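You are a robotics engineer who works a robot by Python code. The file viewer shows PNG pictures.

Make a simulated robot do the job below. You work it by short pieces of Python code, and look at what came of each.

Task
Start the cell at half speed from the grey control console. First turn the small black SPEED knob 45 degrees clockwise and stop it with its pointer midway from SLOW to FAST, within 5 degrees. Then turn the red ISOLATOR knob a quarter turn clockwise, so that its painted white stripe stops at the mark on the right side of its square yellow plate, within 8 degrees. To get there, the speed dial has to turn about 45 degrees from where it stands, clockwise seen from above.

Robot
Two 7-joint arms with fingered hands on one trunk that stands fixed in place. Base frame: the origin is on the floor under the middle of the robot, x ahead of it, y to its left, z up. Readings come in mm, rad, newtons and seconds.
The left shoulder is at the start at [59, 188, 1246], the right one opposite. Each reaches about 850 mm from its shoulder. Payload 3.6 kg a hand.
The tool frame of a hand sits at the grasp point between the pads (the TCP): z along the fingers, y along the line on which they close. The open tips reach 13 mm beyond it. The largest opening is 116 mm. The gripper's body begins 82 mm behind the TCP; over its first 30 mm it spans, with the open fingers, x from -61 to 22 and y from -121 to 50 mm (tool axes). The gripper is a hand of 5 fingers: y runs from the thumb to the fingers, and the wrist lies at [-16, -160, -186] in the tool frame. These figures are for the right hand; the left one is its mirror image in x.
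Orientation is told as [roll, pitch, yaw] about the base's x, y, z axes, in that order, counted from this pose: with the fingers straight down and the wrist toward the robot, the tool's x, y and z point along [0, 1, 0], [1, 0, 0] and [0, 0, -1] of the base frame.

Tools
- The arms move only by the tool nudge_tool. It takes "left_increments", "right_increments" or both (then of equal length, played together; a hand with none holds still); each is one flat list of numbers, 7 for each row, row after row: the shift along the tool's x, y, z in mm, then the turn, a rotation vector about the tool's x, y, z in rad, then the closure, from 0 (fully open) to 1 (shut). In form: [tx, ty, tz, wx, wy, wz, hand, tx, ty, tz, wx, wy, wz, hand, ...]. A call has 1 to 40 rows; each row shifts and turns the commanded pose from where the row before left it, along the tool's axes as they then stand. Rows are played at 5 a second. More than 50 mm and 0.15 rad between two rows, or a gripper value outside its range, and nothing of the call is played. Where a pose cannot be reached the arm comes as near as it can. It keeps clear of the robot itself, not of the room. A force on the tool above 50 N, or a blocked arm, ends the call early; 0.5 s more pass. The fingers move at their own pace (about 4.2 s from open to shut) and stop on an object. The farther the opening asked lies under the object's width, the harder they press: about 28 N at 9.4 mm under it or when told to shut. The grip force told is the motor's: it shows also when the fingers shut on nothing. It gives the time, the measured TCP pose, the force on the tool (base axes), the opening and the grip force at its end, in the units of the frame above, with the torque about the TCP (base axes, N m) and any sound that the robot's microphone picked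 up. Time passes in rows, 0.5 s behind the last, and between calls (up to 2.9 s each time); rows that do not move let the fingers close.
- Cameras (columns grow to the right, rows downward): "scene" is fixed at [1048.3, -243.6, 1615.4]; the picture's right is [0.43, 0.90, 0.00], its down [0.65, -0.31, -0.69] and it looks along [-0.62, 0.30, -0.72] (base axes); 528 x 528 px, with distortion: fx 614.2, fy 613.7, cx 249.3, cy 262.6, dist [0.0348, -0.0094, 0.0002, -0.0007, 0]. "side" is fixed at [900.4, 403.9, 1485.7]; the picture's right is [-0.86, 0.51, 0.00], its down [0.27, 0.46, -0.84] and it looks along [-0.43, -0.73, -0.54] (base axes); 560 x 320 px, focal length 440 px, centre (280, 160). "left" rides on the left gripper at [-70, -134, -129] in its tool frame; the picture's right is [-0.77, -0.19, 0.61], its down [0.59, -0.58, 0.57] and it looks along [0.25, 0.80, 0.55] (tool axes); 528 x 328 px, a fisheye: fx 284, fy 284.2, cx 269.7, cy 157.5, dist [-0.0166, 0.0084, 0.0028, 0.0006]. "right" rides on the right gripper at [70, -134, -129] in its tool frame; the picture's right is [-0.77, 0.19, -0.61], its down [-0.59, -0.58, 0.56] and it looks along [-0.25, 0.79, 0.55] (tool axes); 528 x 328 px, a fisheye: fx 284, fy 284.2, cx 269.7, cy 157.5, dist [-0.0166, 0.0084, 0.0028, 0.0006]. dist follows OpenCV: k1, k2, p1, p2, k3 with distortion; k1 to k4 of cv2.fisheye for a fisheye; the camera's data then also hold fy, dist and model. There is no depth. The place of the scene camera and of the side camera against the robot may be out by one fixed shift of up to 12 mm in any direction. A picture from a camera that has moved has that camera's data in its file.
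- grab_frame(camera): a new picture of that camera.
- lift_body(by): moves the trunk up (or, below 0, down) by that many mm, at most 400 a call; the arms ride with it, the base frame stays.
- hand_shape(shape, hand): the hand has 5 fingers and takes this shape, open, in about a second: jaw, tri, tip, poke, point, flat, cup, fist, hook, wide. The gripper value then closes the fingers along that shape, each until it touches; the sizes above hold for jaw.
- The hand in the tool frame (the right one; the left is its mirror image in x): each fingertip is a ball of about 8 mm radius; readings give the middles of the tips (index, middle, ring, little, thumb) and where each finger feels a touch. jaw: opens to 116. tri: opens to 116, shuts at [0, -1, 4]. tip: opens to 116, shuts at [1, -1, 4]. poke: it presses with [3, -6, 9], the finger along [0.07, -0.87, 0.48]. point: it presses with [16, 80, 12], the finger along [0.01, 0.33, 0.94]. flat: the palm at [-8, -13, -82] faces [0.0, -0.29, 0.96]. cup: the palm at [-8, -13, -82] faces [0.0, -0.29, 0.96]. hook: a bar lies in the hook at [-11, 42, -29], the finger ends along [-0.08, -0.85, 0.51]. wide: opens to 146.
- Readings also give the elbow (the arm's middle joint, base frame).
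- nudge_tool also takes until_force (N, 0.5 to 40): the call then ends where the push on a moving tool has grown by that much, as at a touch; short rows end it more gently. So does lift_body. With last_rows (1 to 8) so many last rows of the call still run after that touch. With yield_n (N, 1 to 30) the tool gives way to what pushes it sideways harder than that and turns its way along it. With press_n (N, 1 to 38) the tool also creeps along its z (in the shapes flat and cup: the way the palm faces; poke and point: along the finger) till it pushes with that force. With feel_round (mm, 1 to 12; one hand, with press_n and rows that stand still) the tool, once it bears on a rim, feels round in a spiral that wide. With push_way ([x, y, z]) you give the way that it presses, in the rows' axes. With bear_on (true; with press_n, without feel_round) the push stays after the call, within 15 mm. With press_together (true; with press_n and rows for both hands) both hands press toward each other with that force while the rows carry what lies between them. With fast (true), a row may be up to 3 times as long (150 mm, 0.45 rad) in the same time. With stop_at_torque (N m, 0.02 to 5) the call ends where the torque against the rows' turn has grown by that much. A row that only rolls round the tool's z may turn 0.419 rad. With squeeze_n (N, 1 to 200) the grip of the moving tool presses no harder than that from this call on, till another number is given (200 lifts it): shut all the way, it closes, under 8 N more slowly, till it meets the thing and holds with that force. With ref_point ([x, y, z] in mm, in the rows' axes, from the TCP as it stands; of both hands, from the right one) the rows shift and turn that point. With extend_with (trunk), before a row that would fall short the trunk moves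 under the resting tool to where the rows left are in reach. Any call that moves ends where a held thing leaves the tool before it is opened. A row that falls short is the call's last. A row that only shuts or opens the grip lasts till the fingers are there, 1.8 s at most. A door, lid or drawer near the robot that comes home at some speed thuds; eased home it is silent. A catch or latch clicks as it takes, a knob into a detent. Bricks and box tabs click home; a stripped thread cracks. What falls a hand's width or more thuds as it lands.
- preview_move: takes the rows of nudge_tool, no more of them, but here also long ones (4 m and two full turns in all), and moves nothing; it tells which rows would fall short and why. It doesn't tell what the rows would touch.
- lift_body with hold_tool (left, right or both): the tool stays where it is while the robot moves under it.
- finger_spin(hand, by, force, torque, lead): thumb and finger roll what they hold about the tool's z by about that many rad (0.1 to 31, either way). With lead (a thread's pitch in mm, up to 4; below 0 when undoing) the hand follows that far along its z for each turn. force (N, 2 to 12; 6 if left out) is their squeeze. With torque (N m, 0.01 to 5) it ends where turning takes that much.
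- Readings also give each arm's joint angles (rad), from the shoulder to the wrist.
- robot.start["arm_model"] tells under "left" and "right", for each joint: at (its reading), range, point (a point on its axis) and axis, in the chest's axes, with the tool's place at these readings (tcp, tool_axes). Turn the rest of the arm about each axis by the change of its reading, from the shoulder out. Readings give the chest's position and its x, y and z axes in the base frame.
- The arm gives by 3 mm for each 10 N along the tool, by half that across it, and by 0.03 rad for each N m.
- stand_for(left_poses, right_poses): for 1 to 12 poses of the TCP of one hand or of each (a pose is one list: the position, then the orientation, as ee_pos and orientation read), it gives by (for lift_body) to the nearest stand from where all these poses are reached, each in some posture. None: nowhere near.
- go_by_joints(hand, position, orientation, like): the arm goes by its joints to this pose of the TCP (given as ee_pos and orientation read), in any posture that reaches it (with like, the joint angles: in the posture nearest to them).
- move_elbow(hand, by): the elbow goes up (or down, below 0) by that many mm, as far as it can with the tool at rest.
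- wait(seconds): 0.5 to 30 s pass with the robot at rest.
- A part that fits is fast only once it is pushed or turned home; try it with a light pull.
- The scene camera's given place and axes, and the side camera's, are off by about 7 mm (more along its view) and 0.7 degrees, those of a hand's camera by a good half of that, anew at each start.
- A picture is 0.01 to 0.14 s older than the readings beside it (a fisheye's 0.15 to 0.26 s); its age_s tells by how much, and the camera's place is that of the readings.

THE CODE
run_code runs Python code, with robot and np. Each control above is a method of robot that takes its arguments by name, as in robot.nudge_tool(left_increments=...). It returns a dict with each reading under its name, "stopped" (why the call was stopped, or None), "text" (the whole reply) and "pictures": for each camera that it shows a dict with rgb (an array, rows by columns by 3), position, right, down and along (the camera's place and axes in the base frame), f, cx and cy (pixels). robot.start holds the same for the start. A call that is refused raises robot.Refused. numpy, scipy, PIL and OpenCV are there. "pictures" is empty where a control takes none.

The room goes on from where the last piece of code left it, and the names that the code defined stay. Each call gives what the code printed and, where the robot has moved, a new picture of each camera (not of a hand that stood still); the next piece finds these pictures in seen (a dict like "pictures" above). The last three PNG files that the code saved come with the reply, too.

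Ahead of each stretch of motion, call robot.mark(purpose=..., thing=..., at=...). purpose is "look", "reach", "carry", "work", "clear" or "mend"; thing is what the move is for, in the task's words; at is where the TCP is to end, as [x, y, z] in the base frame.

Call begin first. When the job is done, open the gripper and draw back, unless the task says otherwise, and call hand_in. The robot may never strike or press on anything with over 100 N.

Request:
begin()

```text
The code runs in /workdir/runs/start0.
time: 0.0
left_ee_pos: [493.6, 148.0, 1257.2]
left_orientation: [-0.001, 0.001, 0.0]
left_force: [-0.5, 0.5, 0.2]
left_moment: [-0.03, 0.02, -0.01]
left_grip_width: 115.8
left_grip_force: 0.0
left_shape: jaw
left_fingertips: [[-8.8, 65.9, 4.7], [9.8, 65.6, 5.1], [27.3, 66.1, -0.1], [43.9, 65.9, -20.4], [-0.2, -67.4, 4.3]]
left_joint angles: [1.321, 0.983, -0.335, 2.147, 1.084, -2.009, 1.033]
left_elbow: [305.4, 380.9, 1255.2]
right_ee_pos: [499.4, -330.9, 1173.2]
right_orientation: [0.001, 0.001, 0.002]
right_force: [-0.1, 0.6, 0.0]
right_moment: [-0.02, 0.01, -0.04]
right_grip_width: 116.2
right_grip_force: 0.0
right_shape: jaw
right_fingertips: [[8.9, 65.6, 5.8], [-9.2, 66.0, 4.4], [-28.3, 65.0, 0.5], [-43.8, 65.9, -20.4], [-0.2, -67.4, 3.8]]
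right_joint angles: [0.478, 1.447, 0.12, 2.091, 1.23, -1.396, 0.639]
right_elbow: [131.6, -494.5, 1222.1]
trunk travel left (down, up): [-426.0, 336.0]
chest position: [19.1, -1.3, 1233.2]
chest axes: [[0.998, 0.0002, -0.0635], [-0.0002, 1.0, 0.0001], [0.0635, -0.0001, 0.998]]
at 0 s; pictures: scene, right, left, side
```

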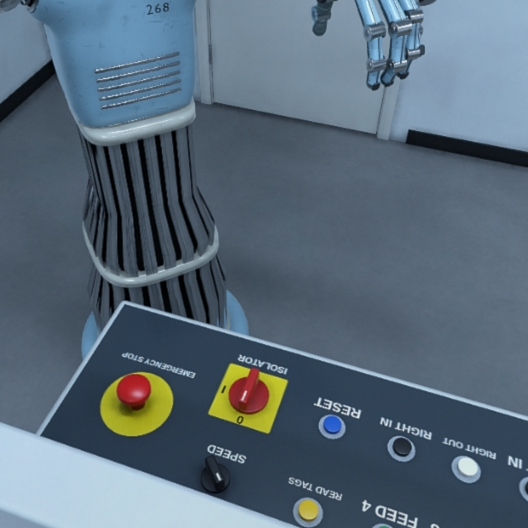

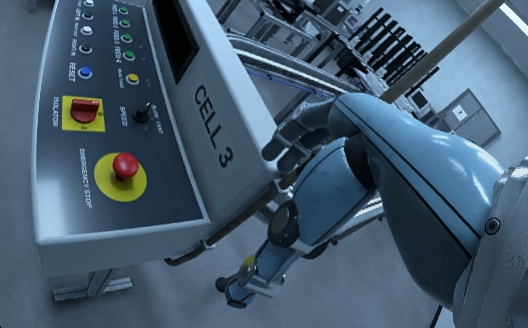

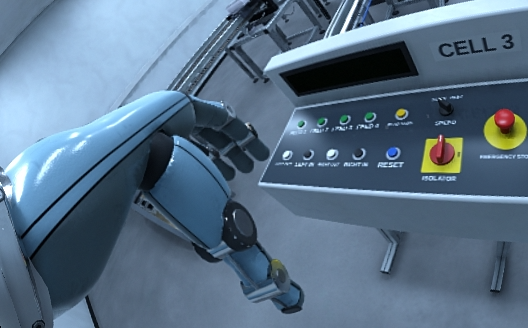

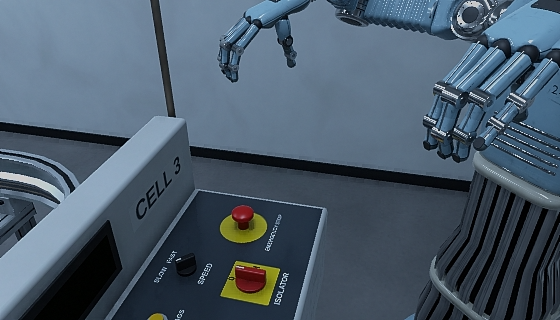

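```python
import numpy as np, cv2
from PIL import Image
S=robot.start
print(S.keys())
P=S['pictures']
for k,p in P.items():
    print(k,{a:(b if a!='rgb' else b.shape) for a,b in p.items()})
print(S['arm_model'])
def crop(p,box,s,name):
    im=Image.fromarray(p['rgb']).crop(box)
    im=im.resize((im.width*s,im.height*s),Image.BICUBIC); im.save(name)
crop(P['scene'],(170,340,330,510),6,'a.png')
crop(P['side'],(140,230,300,320),6,'b.png')
crop(P['right'],(45,70,185,170),7,'c.png')
```

```text
dict_keys(['stopped', 'text', 'time', 'left_ee_pos', 'left_orientation', 'left_force', 'left_moment', 'left_grip_width', 'left_grip_force', 'left_shape', 'left_fingertips', 'left_joint angles', 'left_elbow', 'right_ee_pos', 'right_orientation', 'right_force', 'right_moment', 'right_grip_width', 'right_grip_force', 'right_shape', 'right_fingertips', 'right_joint angles', 'right_elbow', 'trunk travel left (down, up)', 'chest position', 'chest axes', 'pictures', 'arm_model'])
scene {'position': array([1048.3, -243.6, 1615.4]), 'right': array([0.4281, 0.9037, 0.    ]), 'down': array([ 0.6536, -0.3096, -0.6906]), 'along': array([-0.6241,  0.2956, -0.7232]), 'f': 614.2, 'cx': 249.3, 'cy': 262.6, 'fy': 613.7, 'dist': array([ 0.0348, -0.0094,  0.0002, -0.0007,  0.    ]), 'model': 'radial', 'age_s': 0.024, 'rgb': (528, 528, 3)}
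right {'position': array([ 363.5, -262.2, 1303.6]), 'right': array([ 0.1889, -0.7678,  0.6123]), 'down': array([-0.5766, -0.5914, -0.5638]), 'along': array([ 0.7949, -0.2465, -0.5544]), 'f': 284.0, 'cx': 269.7, 'cy': 157.5, 'fy': 284.2, 'dist': array([-0.0166,  0.0084,  0.0028,  0.0006]), 'model': 'fisheye', 'age_s': 0.223, 'rgb': (328, 528, 3)}
left {'position': array([ 359.9,   79. , 1387.7]), 'right': array([-0.1872, -0.7689, -0.6113]), 'down': array([-0.578 ,  0.5895, -0.5644]), 'along': array([ 0.7943,  0.2477, -0.5547]), 'f': 284.0, 'cx': 269.7, 'cy': 157.5, 'fy': 284.2, 'dist': array([-0.0166,  0.0084,  0.0028,  0.0006]), 'model': 'fisheye', 'age_s': 0.186, 'rgb': (328, 528, 3)}
side {'position': array([ 900.4,  403.9, 1485.7]), 'right': array([-0.859,  0.512,  0.   ]), 'down': array([ 0.2743,  0.4602, -0.8444]), 'along': array([-0.4323, -0.7253, -0.5357]), 'f': 439.6, 'cx': 280.0, 'cy': 160.0, 'age_s': 0.031, 'rgb': (320, 560, 3)}
{'left': {'at': [1.32034, 0.98332, -0.33545, 2.14693, 1.08298, -2.0094, 1.03411], 'range': [[-1.15192, 2.96706], [-0.40143, 2.56563], [-2.56563, 2.56563], [0.03491, 2.51327], [-2.86234, 2.86234], [-2.00713, 2.00713], [-3.00197, 3.00197]], 'point': [[19.6, 124.8, 0.1], [39.1, 188.3, 14.5], [109.4, 250.1, 14.8], [286.2, 379.7, 37.4], [307.4, 316.2, 107.1], [298.7, 163.9, 229.9], [341.8, 163.9, 195.7]], 'axis': [[0.0001, -0.9554, -0.2954], [0.2475, -0.2862, 0.9257], [-0.7513, -0.66, -0.0031], [0.4962, -0.5617, -0.662], [0.0445, 0.7779, -0.6268], [-0.5334, -0.512, -0.6733], [-0.7836, -0.0006, 0.6213]], 'slides': [False, False, False, False, False, False, False], 'tcp': [470.2, 147.8, 53.9], 'tool_axes': [[-0.001, 1.0, -0.0002], [0.998, 0.001, 0.0626], [0.0626, -0.0002, -0.998]]}, 'right': {'at': [0.47822, 1.44618, 0.12008, 2.09125, 1.23116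, -1.39591, 0.63844], 'range': [[-1.15192, 2.96706], [-0.40143, 2.56563], [-2.56563, 2.56563], [0.03491, 2.51327], [-2.86234, 2.86234], [-2.00713, 2.00713], [-3.00197, 3.00197]], 'point': [[19.6, -124.4, 0.1], [28.9, -191.8, 2.3], [46.6, -283.4, -5.2], [112.3, -493.7, -6.8], [186.9, -462.6, 46.2], [309.6, -347.5, 146.4], [352.7, -347.5, 112.3]], 'axis': [[-0.0001, -0.9553, 0.2957], [-0.8877, -0.1361, -0.4399], [0.1896, -0.9786, -0.0799], [-0.5229, -0.1695, 0.8354], [0.6267, 0.5878, 0.5116], [0.3706, -0.8024, 0.4678], [0.7841, 0.0002, -0.6207]], 'slides': [False, False, False, False, False, False, False], 'tcp': [481.2, -331.3, -29.4], 'tool_axes': [[-0.0009, 1.0, -0.0008], [0.998, 0.0009, 0.0634], [0.0634, -0.0007, -0.998]]}}
at 0 s; pictures: a.png, b.png, c.png
```

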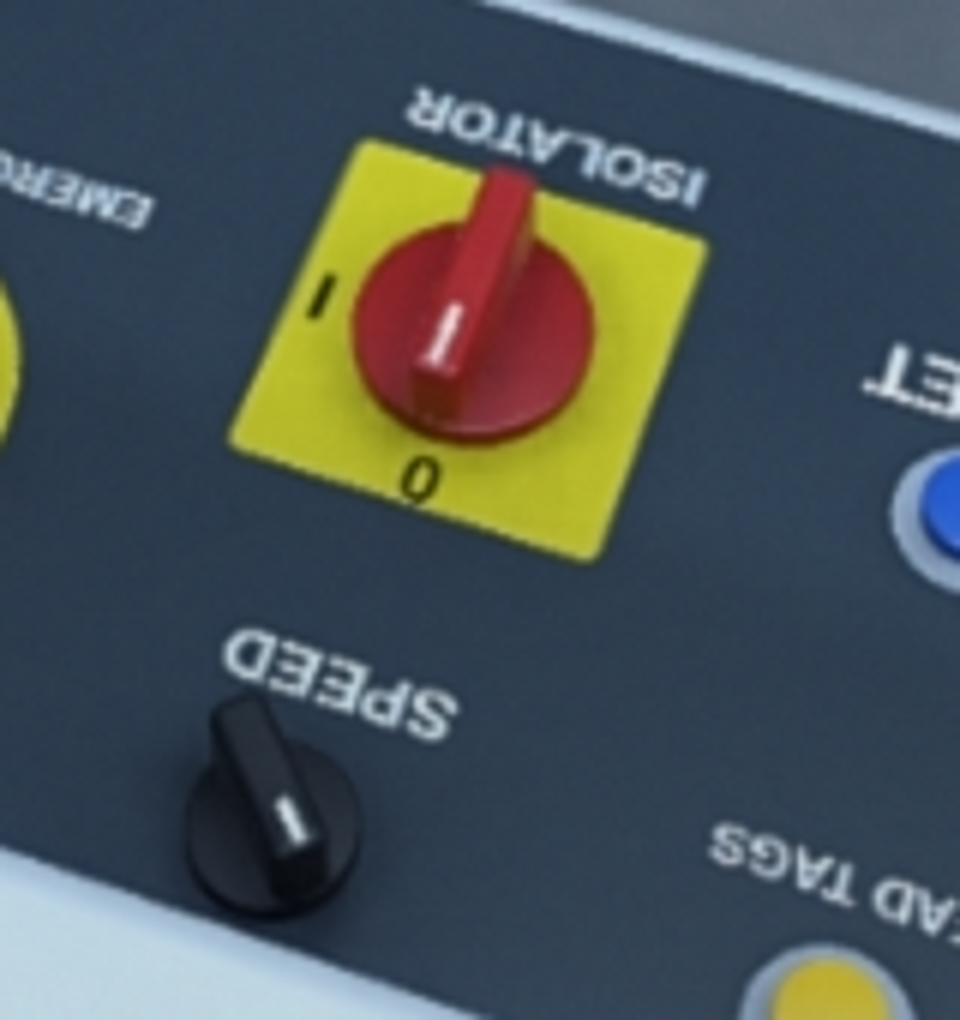

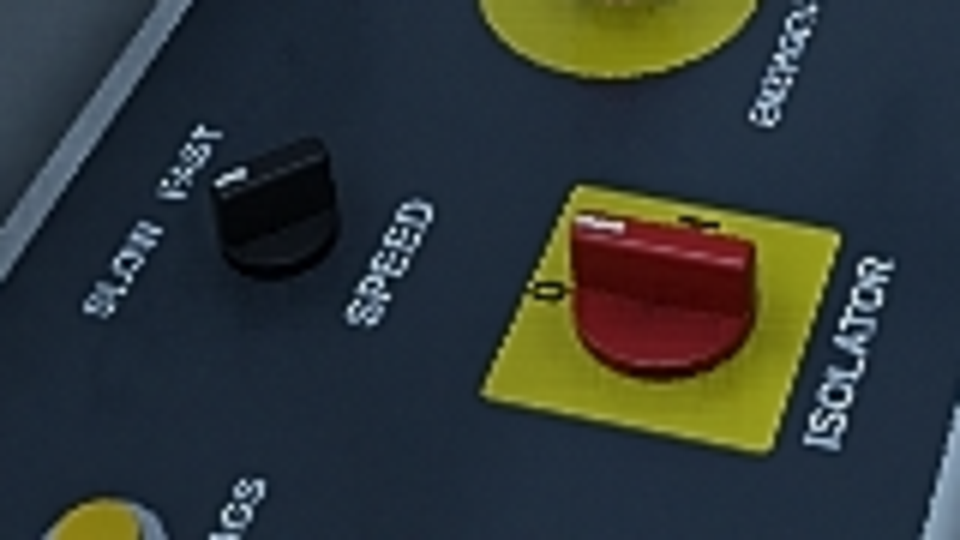

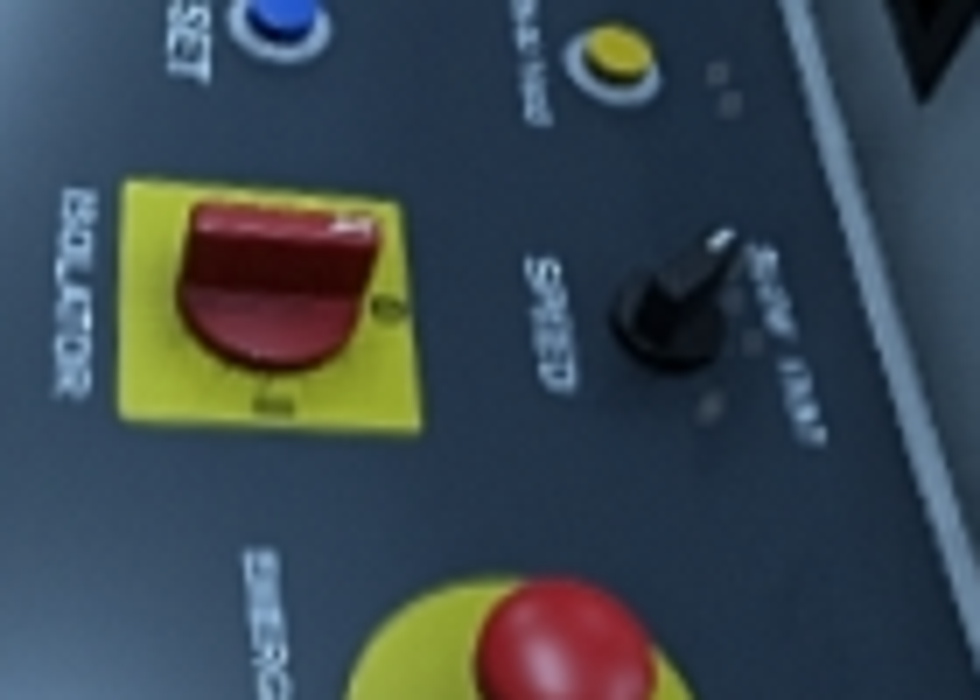

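```python
crop(P['left'],(380,80,528,190),7,'a.png')
crop(P['right'],(0,0,300,300),4,'b.png')
crop(P['side'],(90,100,340,320),5,'c.png')
```

```text
at 0 s; pictures: a.png, b.png, c.png
```

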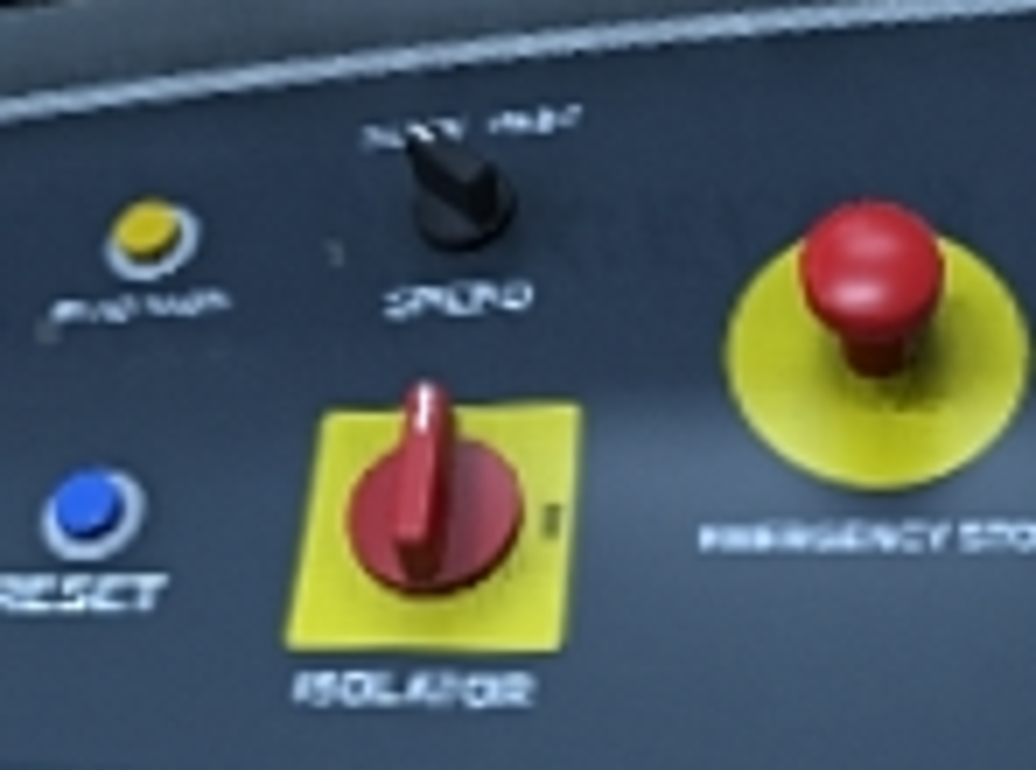

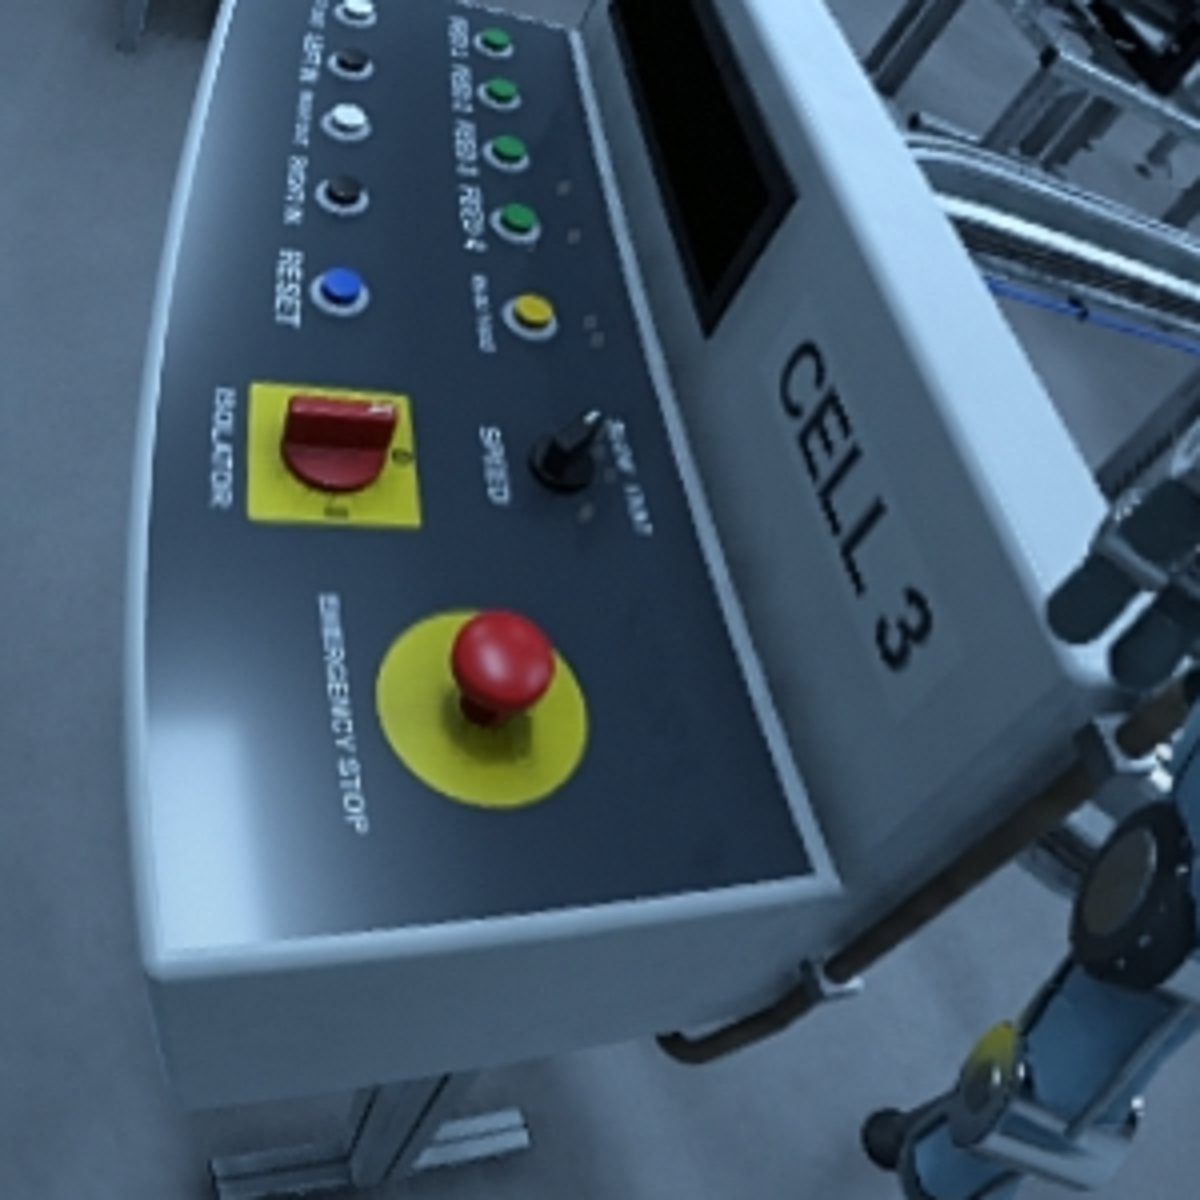

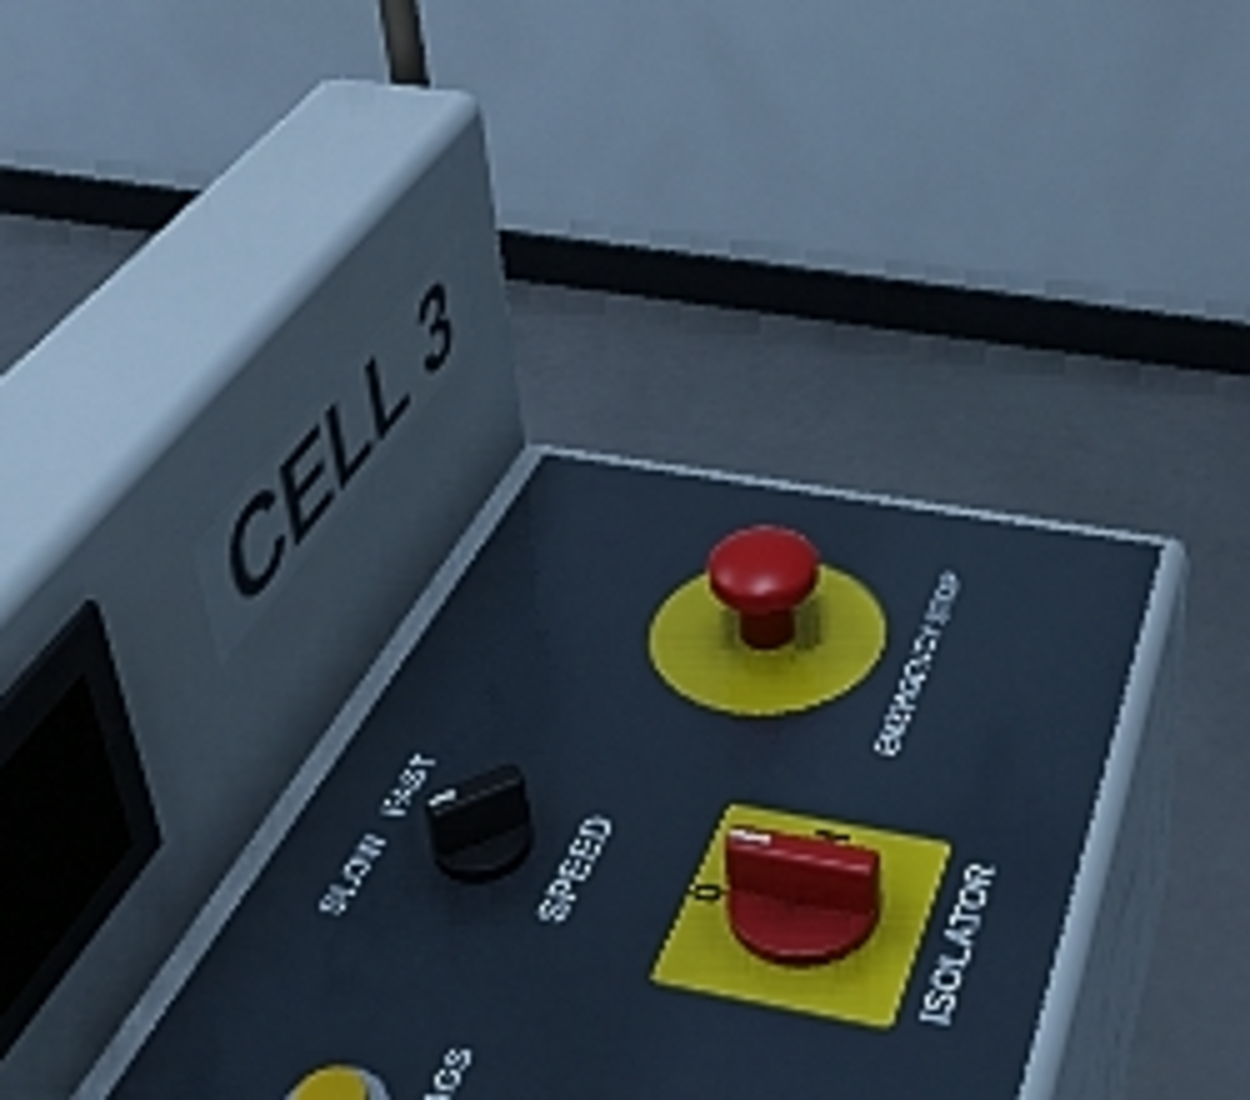

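```python
from scipy.spatial.transform import Rotation as Rot
from scipy.optimize import least_squares
np.set_printoptions(precision=3,suppress=True,linewidth=160)
def camR(p):
    R=np.array([p['right'],p['down'],p['along']],float).T
    u,s,vt=np.linalg.svd(R); return u@vt
def proj(p,X,d=None):
    X=np.atleast_2d(np.array(X,float)); R=camR(p); c=np.array(p['position'],float)
    if d is not None:
        c=c+R@d[:3]; R=R@Rot.from_rotvec(d[3:]).as_matrix()
    Y=(X-c)@R
    fx=p['f']; fy=p.get('fy',fx)
    if p.get('model')=='fisheye':
        r=np.hypot(Y[:,0],Y[:,1]); th=np.arctan2(r,Y[:,2]); k=p['dist']
        td=th*(1+k[0]*th**2+k[1]*th**4+k[2]*th**6+k[3]*th**8)
        x=Y[:,0]/r*td; y=Y[:,1]/r*td
    else:
        x=Y[:,0]/Y[:,2]; y=Y[:,1]/Y[:,2]
        if 'dist' in p:
            k1,k2,p1,p2,k3=p['dist']; r2=x*x+y*y; f=1+k1*r2+k2*r2**2+k3*r2**3
            x,y=x*f+2*p1*x*y+p2*(r2+2*x*x), y*f+p1*(r2+2*y*y)+2*p2*x*y
    return np.c_[fx*x+p['cx'],fy*y+p['cy']]
def cc(o,s,X,Y): return (o[0]+(X+.5)/s-.5,o[1]+(Y+.5)/s-.5)
sc=lambda X,Y:cc((170,340),6,X,Y); sd=lambda X,Y:cc((140,230),6,X,Y); rr=lambda X,Y:cc((45,70),7,X,Y); ll=lambda X,Y:cc((380,80),7,X,Y)
r4=lambda X,Y:cc((0,0),4,X,Y); s5=lambda X,Y:cc((90,100),5,X,Y)
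obs={
'NR':dict(scene=sc(362,136),side=sd(843,233),right=rr(118,419),left=ll(561,652)),
'NL':dict(scene=sc(712,243),side=sd(772,455),right=rr(124,179),left=ll(285,649)),
'FL':dict(scene=sc(594,565),side=sd(480,396),right=rr(399,203),left=ll(324,410)),
'FR':dict(scene=sc(226,443),side=sd(577,183),right=rr(423,434),left=ll(583,402)),
'blue':dict(scene=(332,424),right=r4(341,285),left=ll(86,502)),
'yel':dict(scene=(308,508.5),right=rr(619,52),left=ll(146,228)),
'estop':dict(scene=(133,388),right=r4(503,660),left=ll(872,268),side=s5(764,568)),
'pNR':dict(scene=(124,305),right=r4(160,950),side=s5(1167,547)),
'pFR':dict(right=r4(815,873),side=s5(543,457)),
'istripe':dict(scene=sc(445,335),side=sd(601,224),right=rr(352,225),left=ll(427,405)),
'sstripe':dict(scene=sc(290,819),side=sd(231,178),right=rr(722,239),left=ll(420,135)),
'markI':dict(scene=sc(321,297),side=sd(698,222),right=rr(273,406),left=ll(551,521)),
'mark0':dict(scene=sc(420,480),side=sd(546,292),right=rr(389,309)),
}
cams=['scene','side','right','left']; names=list(obs)
def res(v):
    r=[]
    D={c:v[6*i:6*i+6] for i,c in enumerate(cams)}
    sh=v[24:27]
    for j,n in enumerate(names):
        X=v[27+3*j:30+3*j]
        for c,uv in obs[n].items():
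            r+=list((proj(P[c],X+(sh if c in('scene','side') else 0),D[c])[0]-uv)/0.4)
    for c in cams:
        k=1 if c in('scene','side') else .55
        r+=list(D[c][:3]/(np.array([3.5,3.5,5.5])*k))+list(D[c][3:]/(0.007*k))
    r+=list(sh/5)
    return np.array(r)
v0=np.r_[np.zeros(27),np.tile([550,-50,950],len(names))]
o=least_squares(res,v0,x_scale='jac'); v=o.x
D={c:v[6*i:6*i+6] for i,c in enumerate(cams)}; SH=v[24:27]
cov=np.linalg.inv(o.jac.T@o.jac); sg=np.sqrt(np.diag(cov))
print(o.cost,D,SH)
X={n:v[27+3*j:30+3*j] for j,n in enumerate(names)}
for j,n in enumerate(names): print(n,X[n],sg[27+3*j:30+3*j])
```

```text
16.670236579834658 {'scene': array([ 1.656,  4.207, -1.011, -0.003,  0.004,  0.001]), 'side': array([ 2.018, -1.019,  2.461,  0.005,  0.002,  0.006]), 'right': array([ 1.098, -1.133, -2.838,  0.005, -0.   ,  0.003]), 'left': array([ 0.896,  0.852,  1.021, -0.002,  0.003,  0.001])} [-2.593  0.174  4.658]
NR [621.254 -63.278 919.759] [2.619 1.904 3.427]
NL [678.512  -5.812 919.314] [2.835 1.996 3.435]
FL [735.907 -63.284 919.984] [3.054 1.974 3.41 ]
FR [ 678.379 -120.479  920.137] [2.823 1.927 3.401]
blue [760.433  11.37  925.41 ] [3.187 2.099 3.472]
yel [838.032 -66.237 927.023] [3.505 2.077 3.467]
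estop [ 625.315 -194.852  953.002] [2.613 1.933 3.209]
pNR [ 462.263 -159.611  917.876] [2.249 1.893 3.67 ]
pFR [ 655.946 -349.432  919.45 ] [2.934 2.546 3.706]
istripe [691.101 -75.784 949.621] [2.848 1.907 3.223]
sstripe [ 771.556 -144.58   950.106] [3.177 1.981 3.225]
markI [654.982 -88.069 919.91 ] [2.736 1.911 3.411]
mark0 [703.837 -87.269 919.955] [2.929 1.948 3.415]
at 0 s; pictures: none, as the robot has not moved
```

```python
def pj(c,Xw,p=None):
    p=P[c] if p is None else p
    return proj(p,np.atleast_2d(Xw)+(SH if c in('scene','side') else 0),D[c])
def bp(c,uv,z,p=None):
    o=least_squares(lambda q:pj(c,[q[0],q[1],z],p)[0]-np.array(uv),[700,-100]); return np.r_[o.x,z]
def tri(ob,ps=None):
    o=least_squares(lambda q:np.concatenate([pj(c,q,None if ps is None else ps[c])[0]-np.array(uv) for c,uv in ob.items()]),[700,-100,950]); return o.x,o.fun
FW=np.array([1,-1,0])/2**.5; LF=np.array([1,1,0])/2**.5
def rect(c,ctr,z,half=50,s=5,p=None,gain=1):
    p=P[c] if p is None else p
    n=int(2*half*s); a=(np.arange(n)-n/2+.5)/s
    U,V=np.meshgrid(a,a)
    W=np.array([ctr[0],ctr[1],z])+(-U.reshape(-1,1))*LF+(-V.reshape(-1,1))*FW
    uv=pj(c,W,p).astype(np.float32).reshape(n,n,2)
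    im=cv2.remap(p['rgb'],uv[...,0],uv[...,1],cv2.INTER_CUBIC)
    im=(255*(im/255.)**(1/gain)).astype(np.uint8)
    for k in range(-int(half//10),int(half//10)+1):
        for m in range(-int(half//10),int(half//10)+1):
            cv2.circle(im,(int(n/2+k*10*s),int(n/2+m*10*s)),2 if (k or m) else 4,(0,255,0),-1 if (k or m) else 1)
    return im
IC=np.mean([X[k] for k in('NR','NL','FL','FR')],0); print(IC)
SCn=np.array([761,-144.6,920])
Image.fromarray(np.vstack([np.hstack([rect(c,SCn,z,40,5,gain=1.8) for c in cams]) for z in (950,926,920)])).save('a.png')
Image.fromarray(np.vstack([np.hstack([rect(c,IC,z,50,4,gain=1.3) for c in cams]) for z in (950,926,920)])).save('b.png')
# back wall
print(tri(dict(side=s5(470,97),right=r4(1085,690))))
print(tri(dict(side=s5(527,445),right=r4(842,890))))
```

```text
[678.513 -63.213 919.798]
(array([ 659.508, -369.146, 1083.757]), array([ 0.614,  0.791,  0.653, -0.247]))
(array([ 657.764, -363.91 ,  917.646]), array([-0.051, -0.04 , -0.05 ,  0.017]))
at 0 s; pictures: a.png, b.png
```

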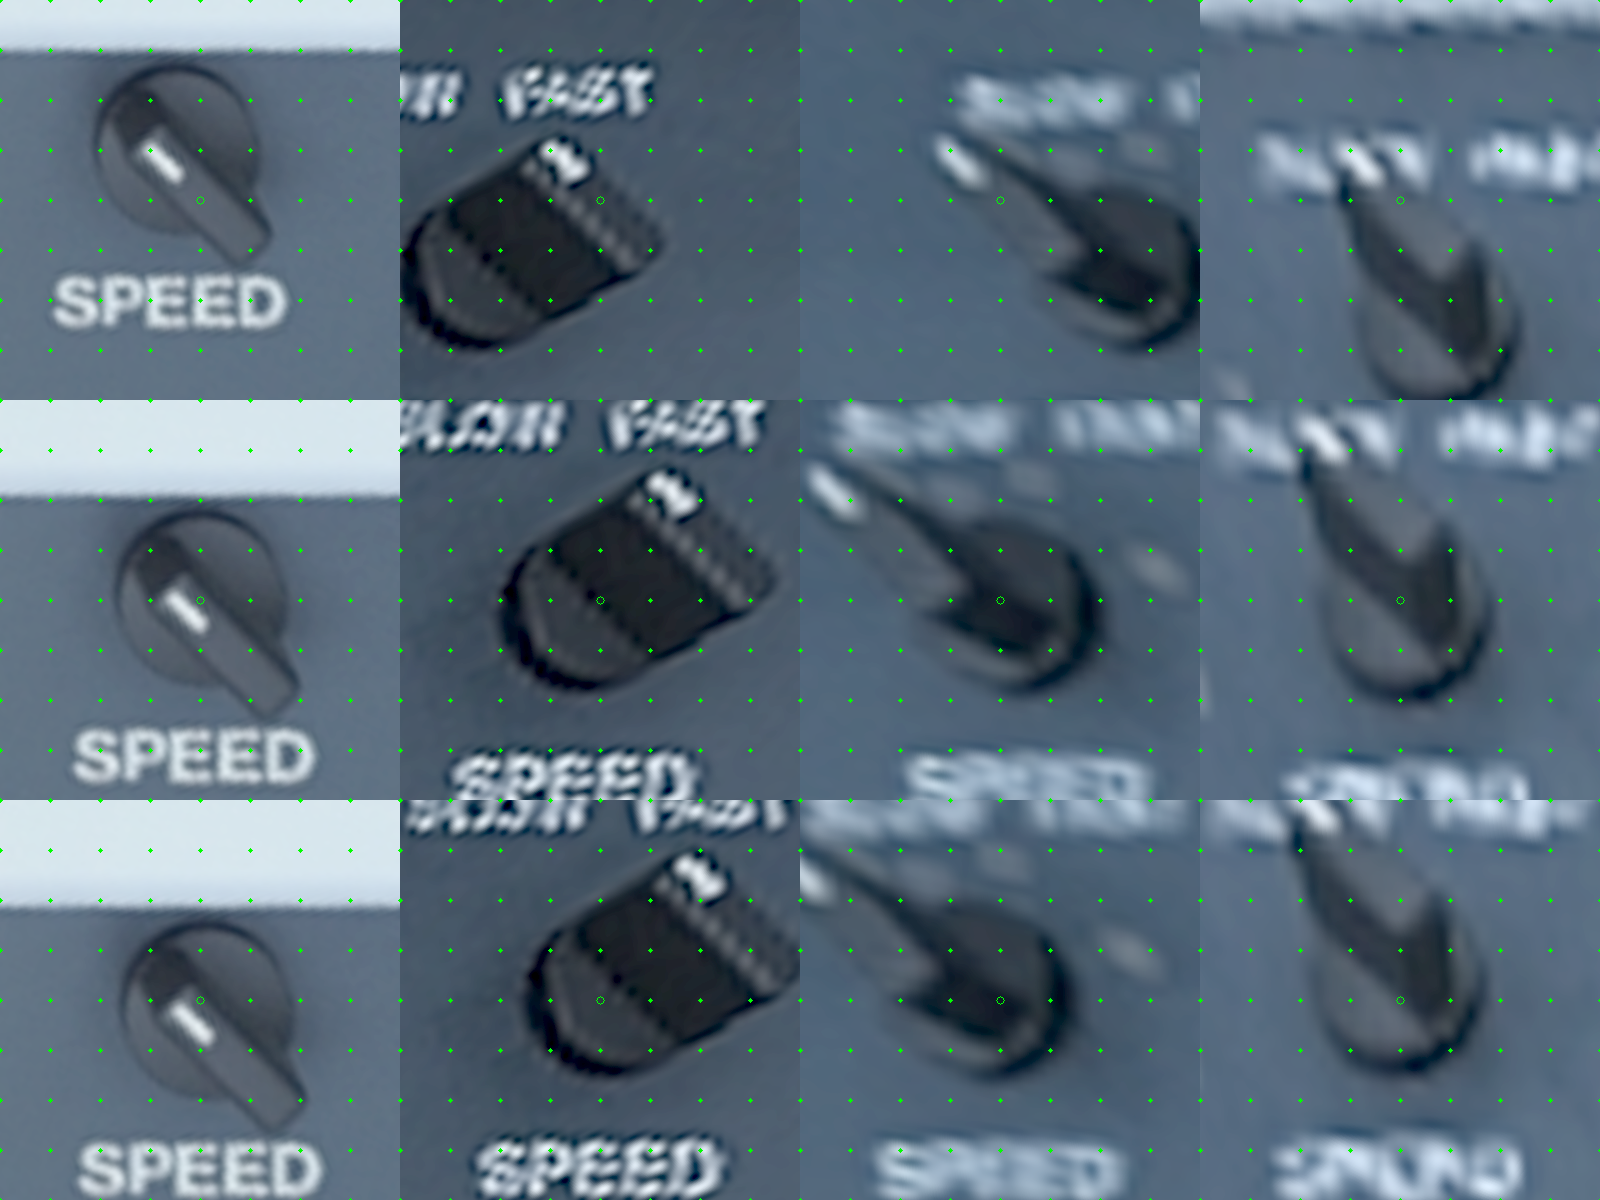

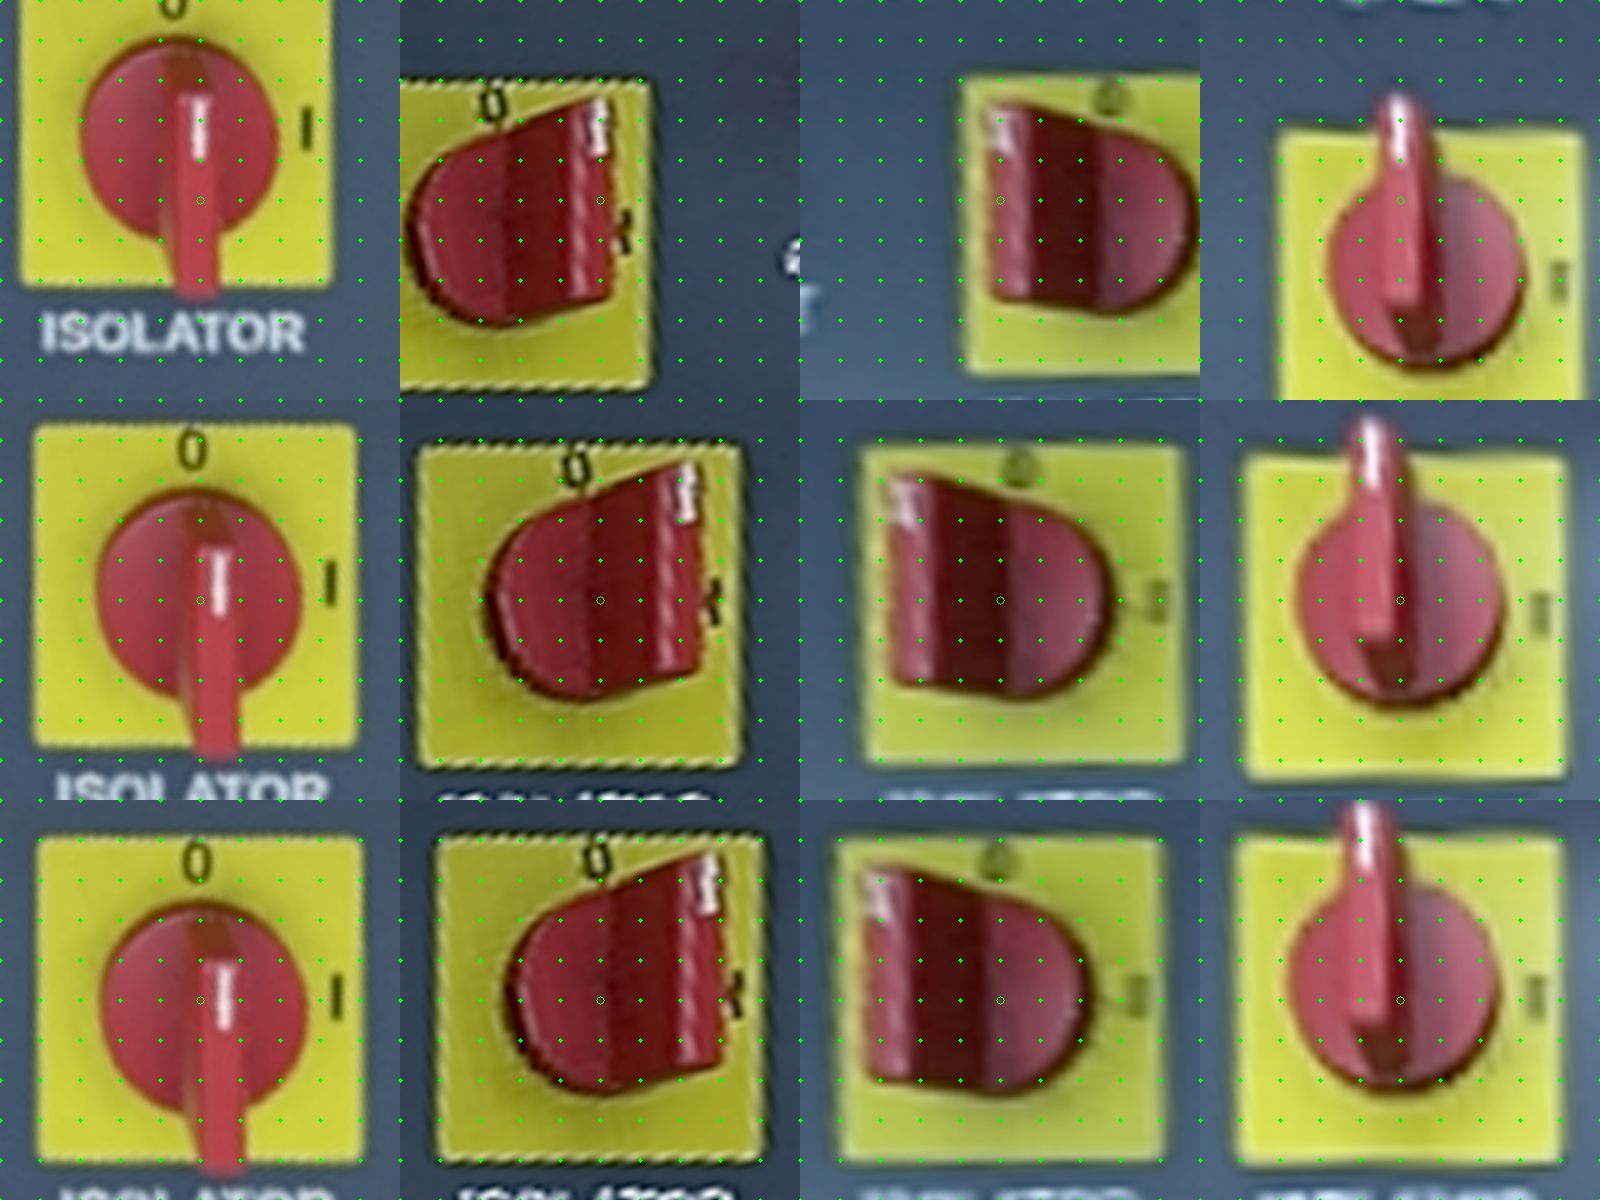

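```python
d=np.radians
sp=[[761,-144.6,943,0,0,d(a)] for a in (0,-25,-50)]+[[761,-144.6,1000,0,0,d(a)] for a in (0,-45)]
iso=[[678.5,-63.2,943,0,0,d(a)] for a in (45,0,-50)]+[[678.5,-63.2,1000,0,0,d(a)] for a in (45,-45)]
for kw in (dict(right_poses=sp),dict(left_poses=sp),dict(right_poses=iso),dict(right_poses=sp+iso),dict(left_poses=sp,right_poses=iso),dict(left_poses=[[761,-144.6,943,0,0,d(a)] for a in (-90,-135)])):
    try: print(list(kw),robot.stand_for(**kw))
    except Exception as e: print(e)
crop(P['side'],(200,0,330,100),8,'a.png')
crop(P['side'],(410,20,560,175),6,'b.png')
crop(P['scene'],(300,0,440,100),8,'c.png')
```

```text
['right_poses'] {'stopped': None, 'text': 'by: None', 'by': None, 'pictures': {}}
['left_poses'] {'stopped': None, 'text': 'by: None', 'by': None, 'pictures': {}}
['right_poses'] {'stopped': None, 'text': 'by: -200.0', 'by': -200.0, 'pictures': {}}
['right_poses'] {'stopped': None, 'text': 'by: None', 'by': None, 'pictures': {}}
['left_poses', 'right_poses'] {'stopped': None, 'text': 'by: None', 'by': None, 'pictures': {}}
['left_poses'] {'stopped': None, 'text': 'by: None', 'by': None, 'pictures': {}}
at 0 s; pictures: scene, side, a.png, b.png, c.png
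```

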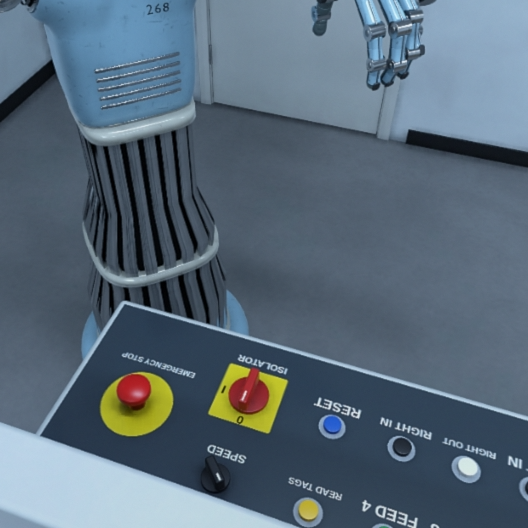

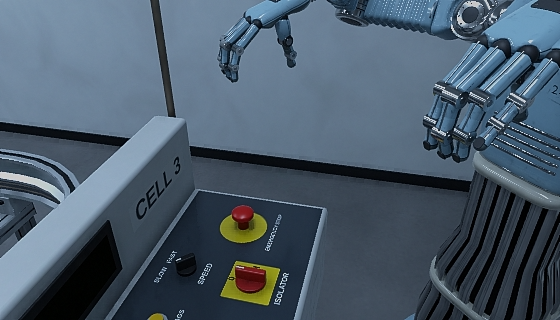

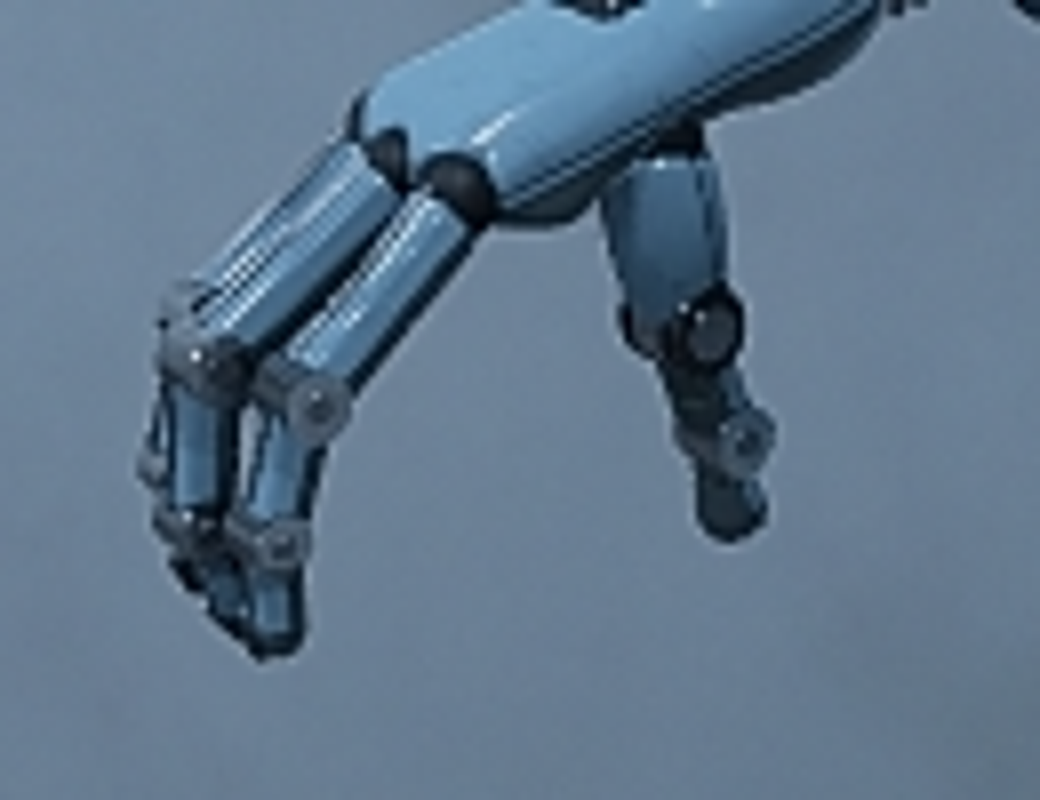

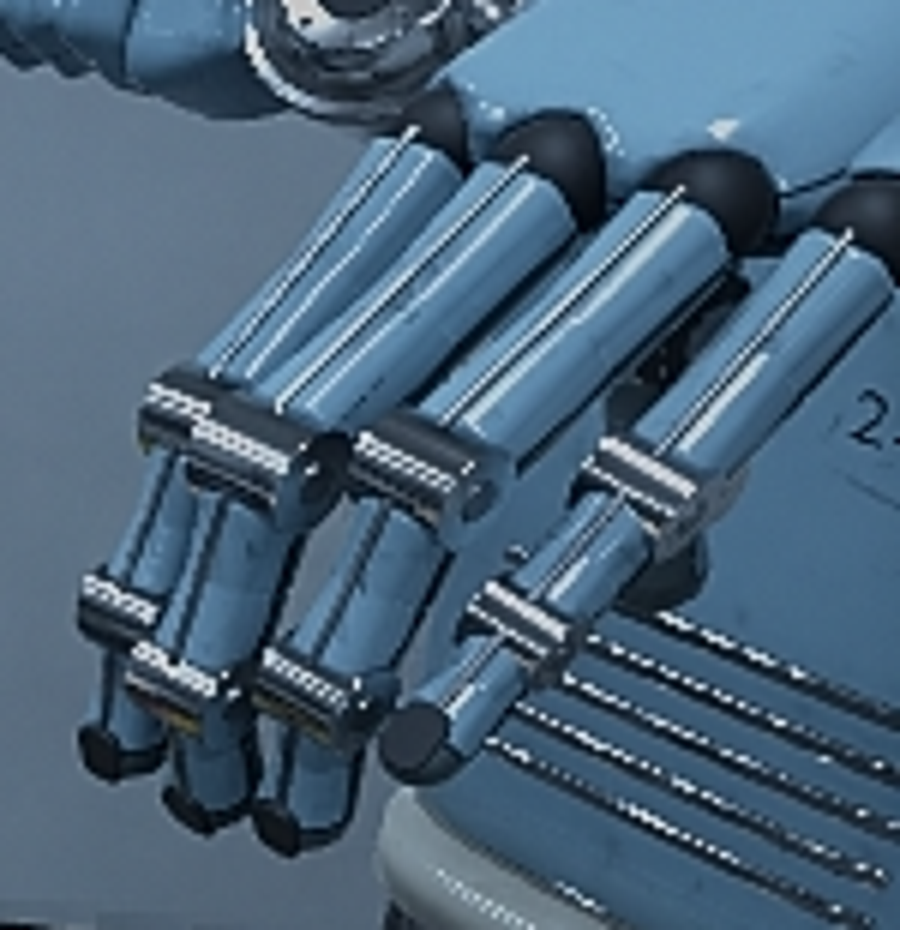

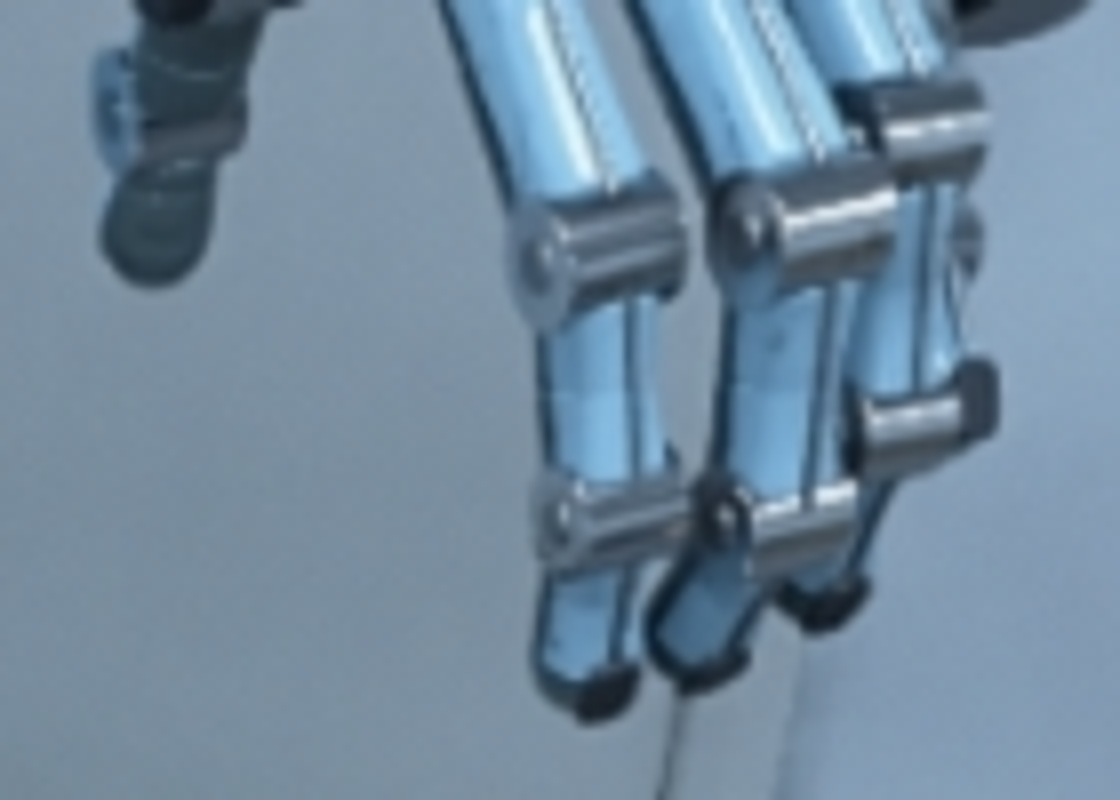

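```python
import time
t0=time.time()
for hand in ('right','left'):
    for pit in (0,-15,-30):
        out=[]
        for a in (90,45,20,0,-20,-35,-45,-90):
            r=robot.stand_for(**{hand+'_poses':[[761,-144.6,943,0,d(pit),d(a)]]})
            out.append((a,r['by']))
        print(hand,pit,out,round(time.time()-t0))
```

```text
right 0 [(90, None), (45, -300.0), (20, -300.0), (0, -300.0), (-20, -300.0), (-35, -300.0), (-45, -300.0), (-90, None)] 1
right -15 [(90, None), (45, -300.0), (20, -200.0), (0, -200.0), (-20, -200.0), (-35, -300.0), (-45, -300.0), (-90, None)] 2
right -30 [(90, None), (45, -400.0), (20, -200.0), (0, -100.0), (-20, -200.0), (-35, -300.0), (-45, -300.0), (-90, None)] 3
left 0 [(90, None), (45, None), (20, None), (0, None), (-20, -300.0), (-35, -300.0), (-45, None), (-90, None)] 4
left -15 [(90, None), (45, None), (20, None), (0, -300.0), (-20, -300.0), (-35, -300.0), (-45, -300.0), (-90, None)] 5
left -30 [(90, None), (45, None), (20, -300.0), (0, -300.0), (-20, -300.0), (-35, -300.0), (-45, -400.0), (-90, None)] 7
at 0 s; pictures: scene, side
```

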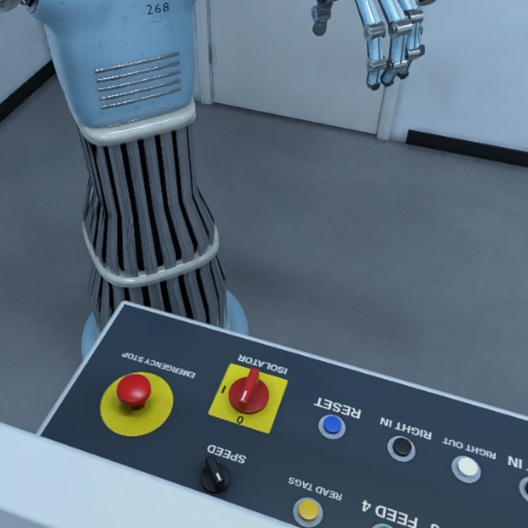

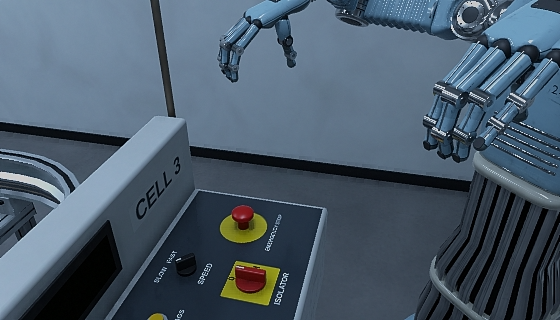

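```python
for rol,pit in ((0,0),(0,-5),(0,-10),(0,-15),(-8,-10),(8,-10),(8,0)):
    out=[]
    for a in (-45,-48,-52,-58):
        for z in (943,985):
            r=robot.stand_for(right_poses=[[761,-144.6,z,d(rol),d(pit),d(a)]])
            out.append((a,z,r['by']))
    print(rol,pit,out)
for pit in (0,-10):
    sp=[[761,-144.6,943,0,d(pit),d(a)] for a in (0,-25,-45)]+[[761,-144.6,985,0,d(pit),0]]
    print(pit,robot.stand_for(right_poses=sp+iso)['by'])
# reach envelope: wrist x limit for each stand at a few heights
for z in (700,850,943,1050,1150):
    out=[]
    for x in range(620,900,20):
        out.append(robot.stand_for(right_poses=[[x,-172,z,0,0,0]])['by'])
    print(z,out)
R0=np.array([[0,1,0],[1,0,0],[0,0,-1]],float).T
def Rof(o): return Rot.from_euler('xyz',o).as_matrix()@R0
dp=R0.T@(np.array([761,-144.6,943])-np.array(S['right_ee_pos']))
print(robot.preview_move(right_increments=list(dp)+[0,0,0,0]+[0,0,0,0,0,d(45),0])['text'])
```

```text
0 0 [(-45, 943, -300.0), (-45, 985, None), (-48, 943, -300.0), (-48, 985, None), (-52, 943, None), (-52, 985, None), (-58, 943, None), (-58, 985, None)]
0 -5 [(-45, 943, -300.0), (-45, 985, -200.0), (-48, 943, -300.0), (-48, 985, -200.0), (-52, 943, -300.0), (-52, 985, None), (-58, 943, None), (-58, 985, None)]
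0 -10 [(-45, 943, -300.0), (-45, 985, -200.0), (-48, 943, -300.0), (-48, 985, -200.0), (-52, 943, -300.0), (-52, 985, -300.0), (-58, 943, -300.0), (-58, 985, None)]
0 -15 [(-45, 943, -300.0), (-45, 985, -300.0), (-48, 943, -300.0), (-48, 985, -300.0), (-52, 943, -300.0), (-52, 985, -300.0), (-58, 943, -300.0), (-58, 985, None)]
-8 -10 [(-45, 943, -300.0), (-45, 985, -300.0), (-48, 943, -300.0), (-48, 985, None), (-52, 943, None), (-52, 985, None), (-58, 943, None), (-58, 985, None)]
8 -10 [(-45, 943, -300.0), (-45, 985, -200.0), (-48, 943, -300.0), (-48, 985, -200.0), (-52, 943, -300.0), (-52, 985, -200.0), (-58, 943, -300.0), (-58, 985, -300.0)]
8 0 [(-45, 943, -300.0), (-45, 985, -200.0), (-48, 943, -300.0), (-48, 985, -200.0), (-52, 943, -300.0), (-52, 985, -200.0), (-58, 943, -300.0), (-58, 985, None)]
0 -200.0
-10 -200.0
700 [-100.0, -100.0, -200.0, -200.0, -200.0, -200.0, -300.0, -300.0, -300.0, -400.0, -400.0, -400.0, -400.0, -400.0]
850 [0.0, 0.0, -100.0, -100.0, -100.0, -200.0, -200.0, -300.0, -300.0, -400.0, -400.0, -400.0, -400.0, None]
943 [0.0, 0.0, 0.0, 0.0, -100.0, -200.0, -200.0, -300.0, -300.0, -300.0, -300.0, None, None, None]
1050 [0.0, 0.0, 0.0, 0.0, -100.0, -100.0, -100.0, -100.0, -100.0, None, None, None, None, None]
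1150 [0.0, 0.0, 0.0, 0.0, 0.0, 0.0, 0.0, 0.0, None, None, None, None, None, None]
every row is in reach
right fingertips at the last pose, as now bent (base frame): [[812.0, -185.0, 938.0], [799.0, -199.0, 938.0], [786.0, -211.0, 943.0], [775.0, -223.0, 963.0], [712.0, -98.0, 939.0]]
at 0 s; pictures: scene, side
```

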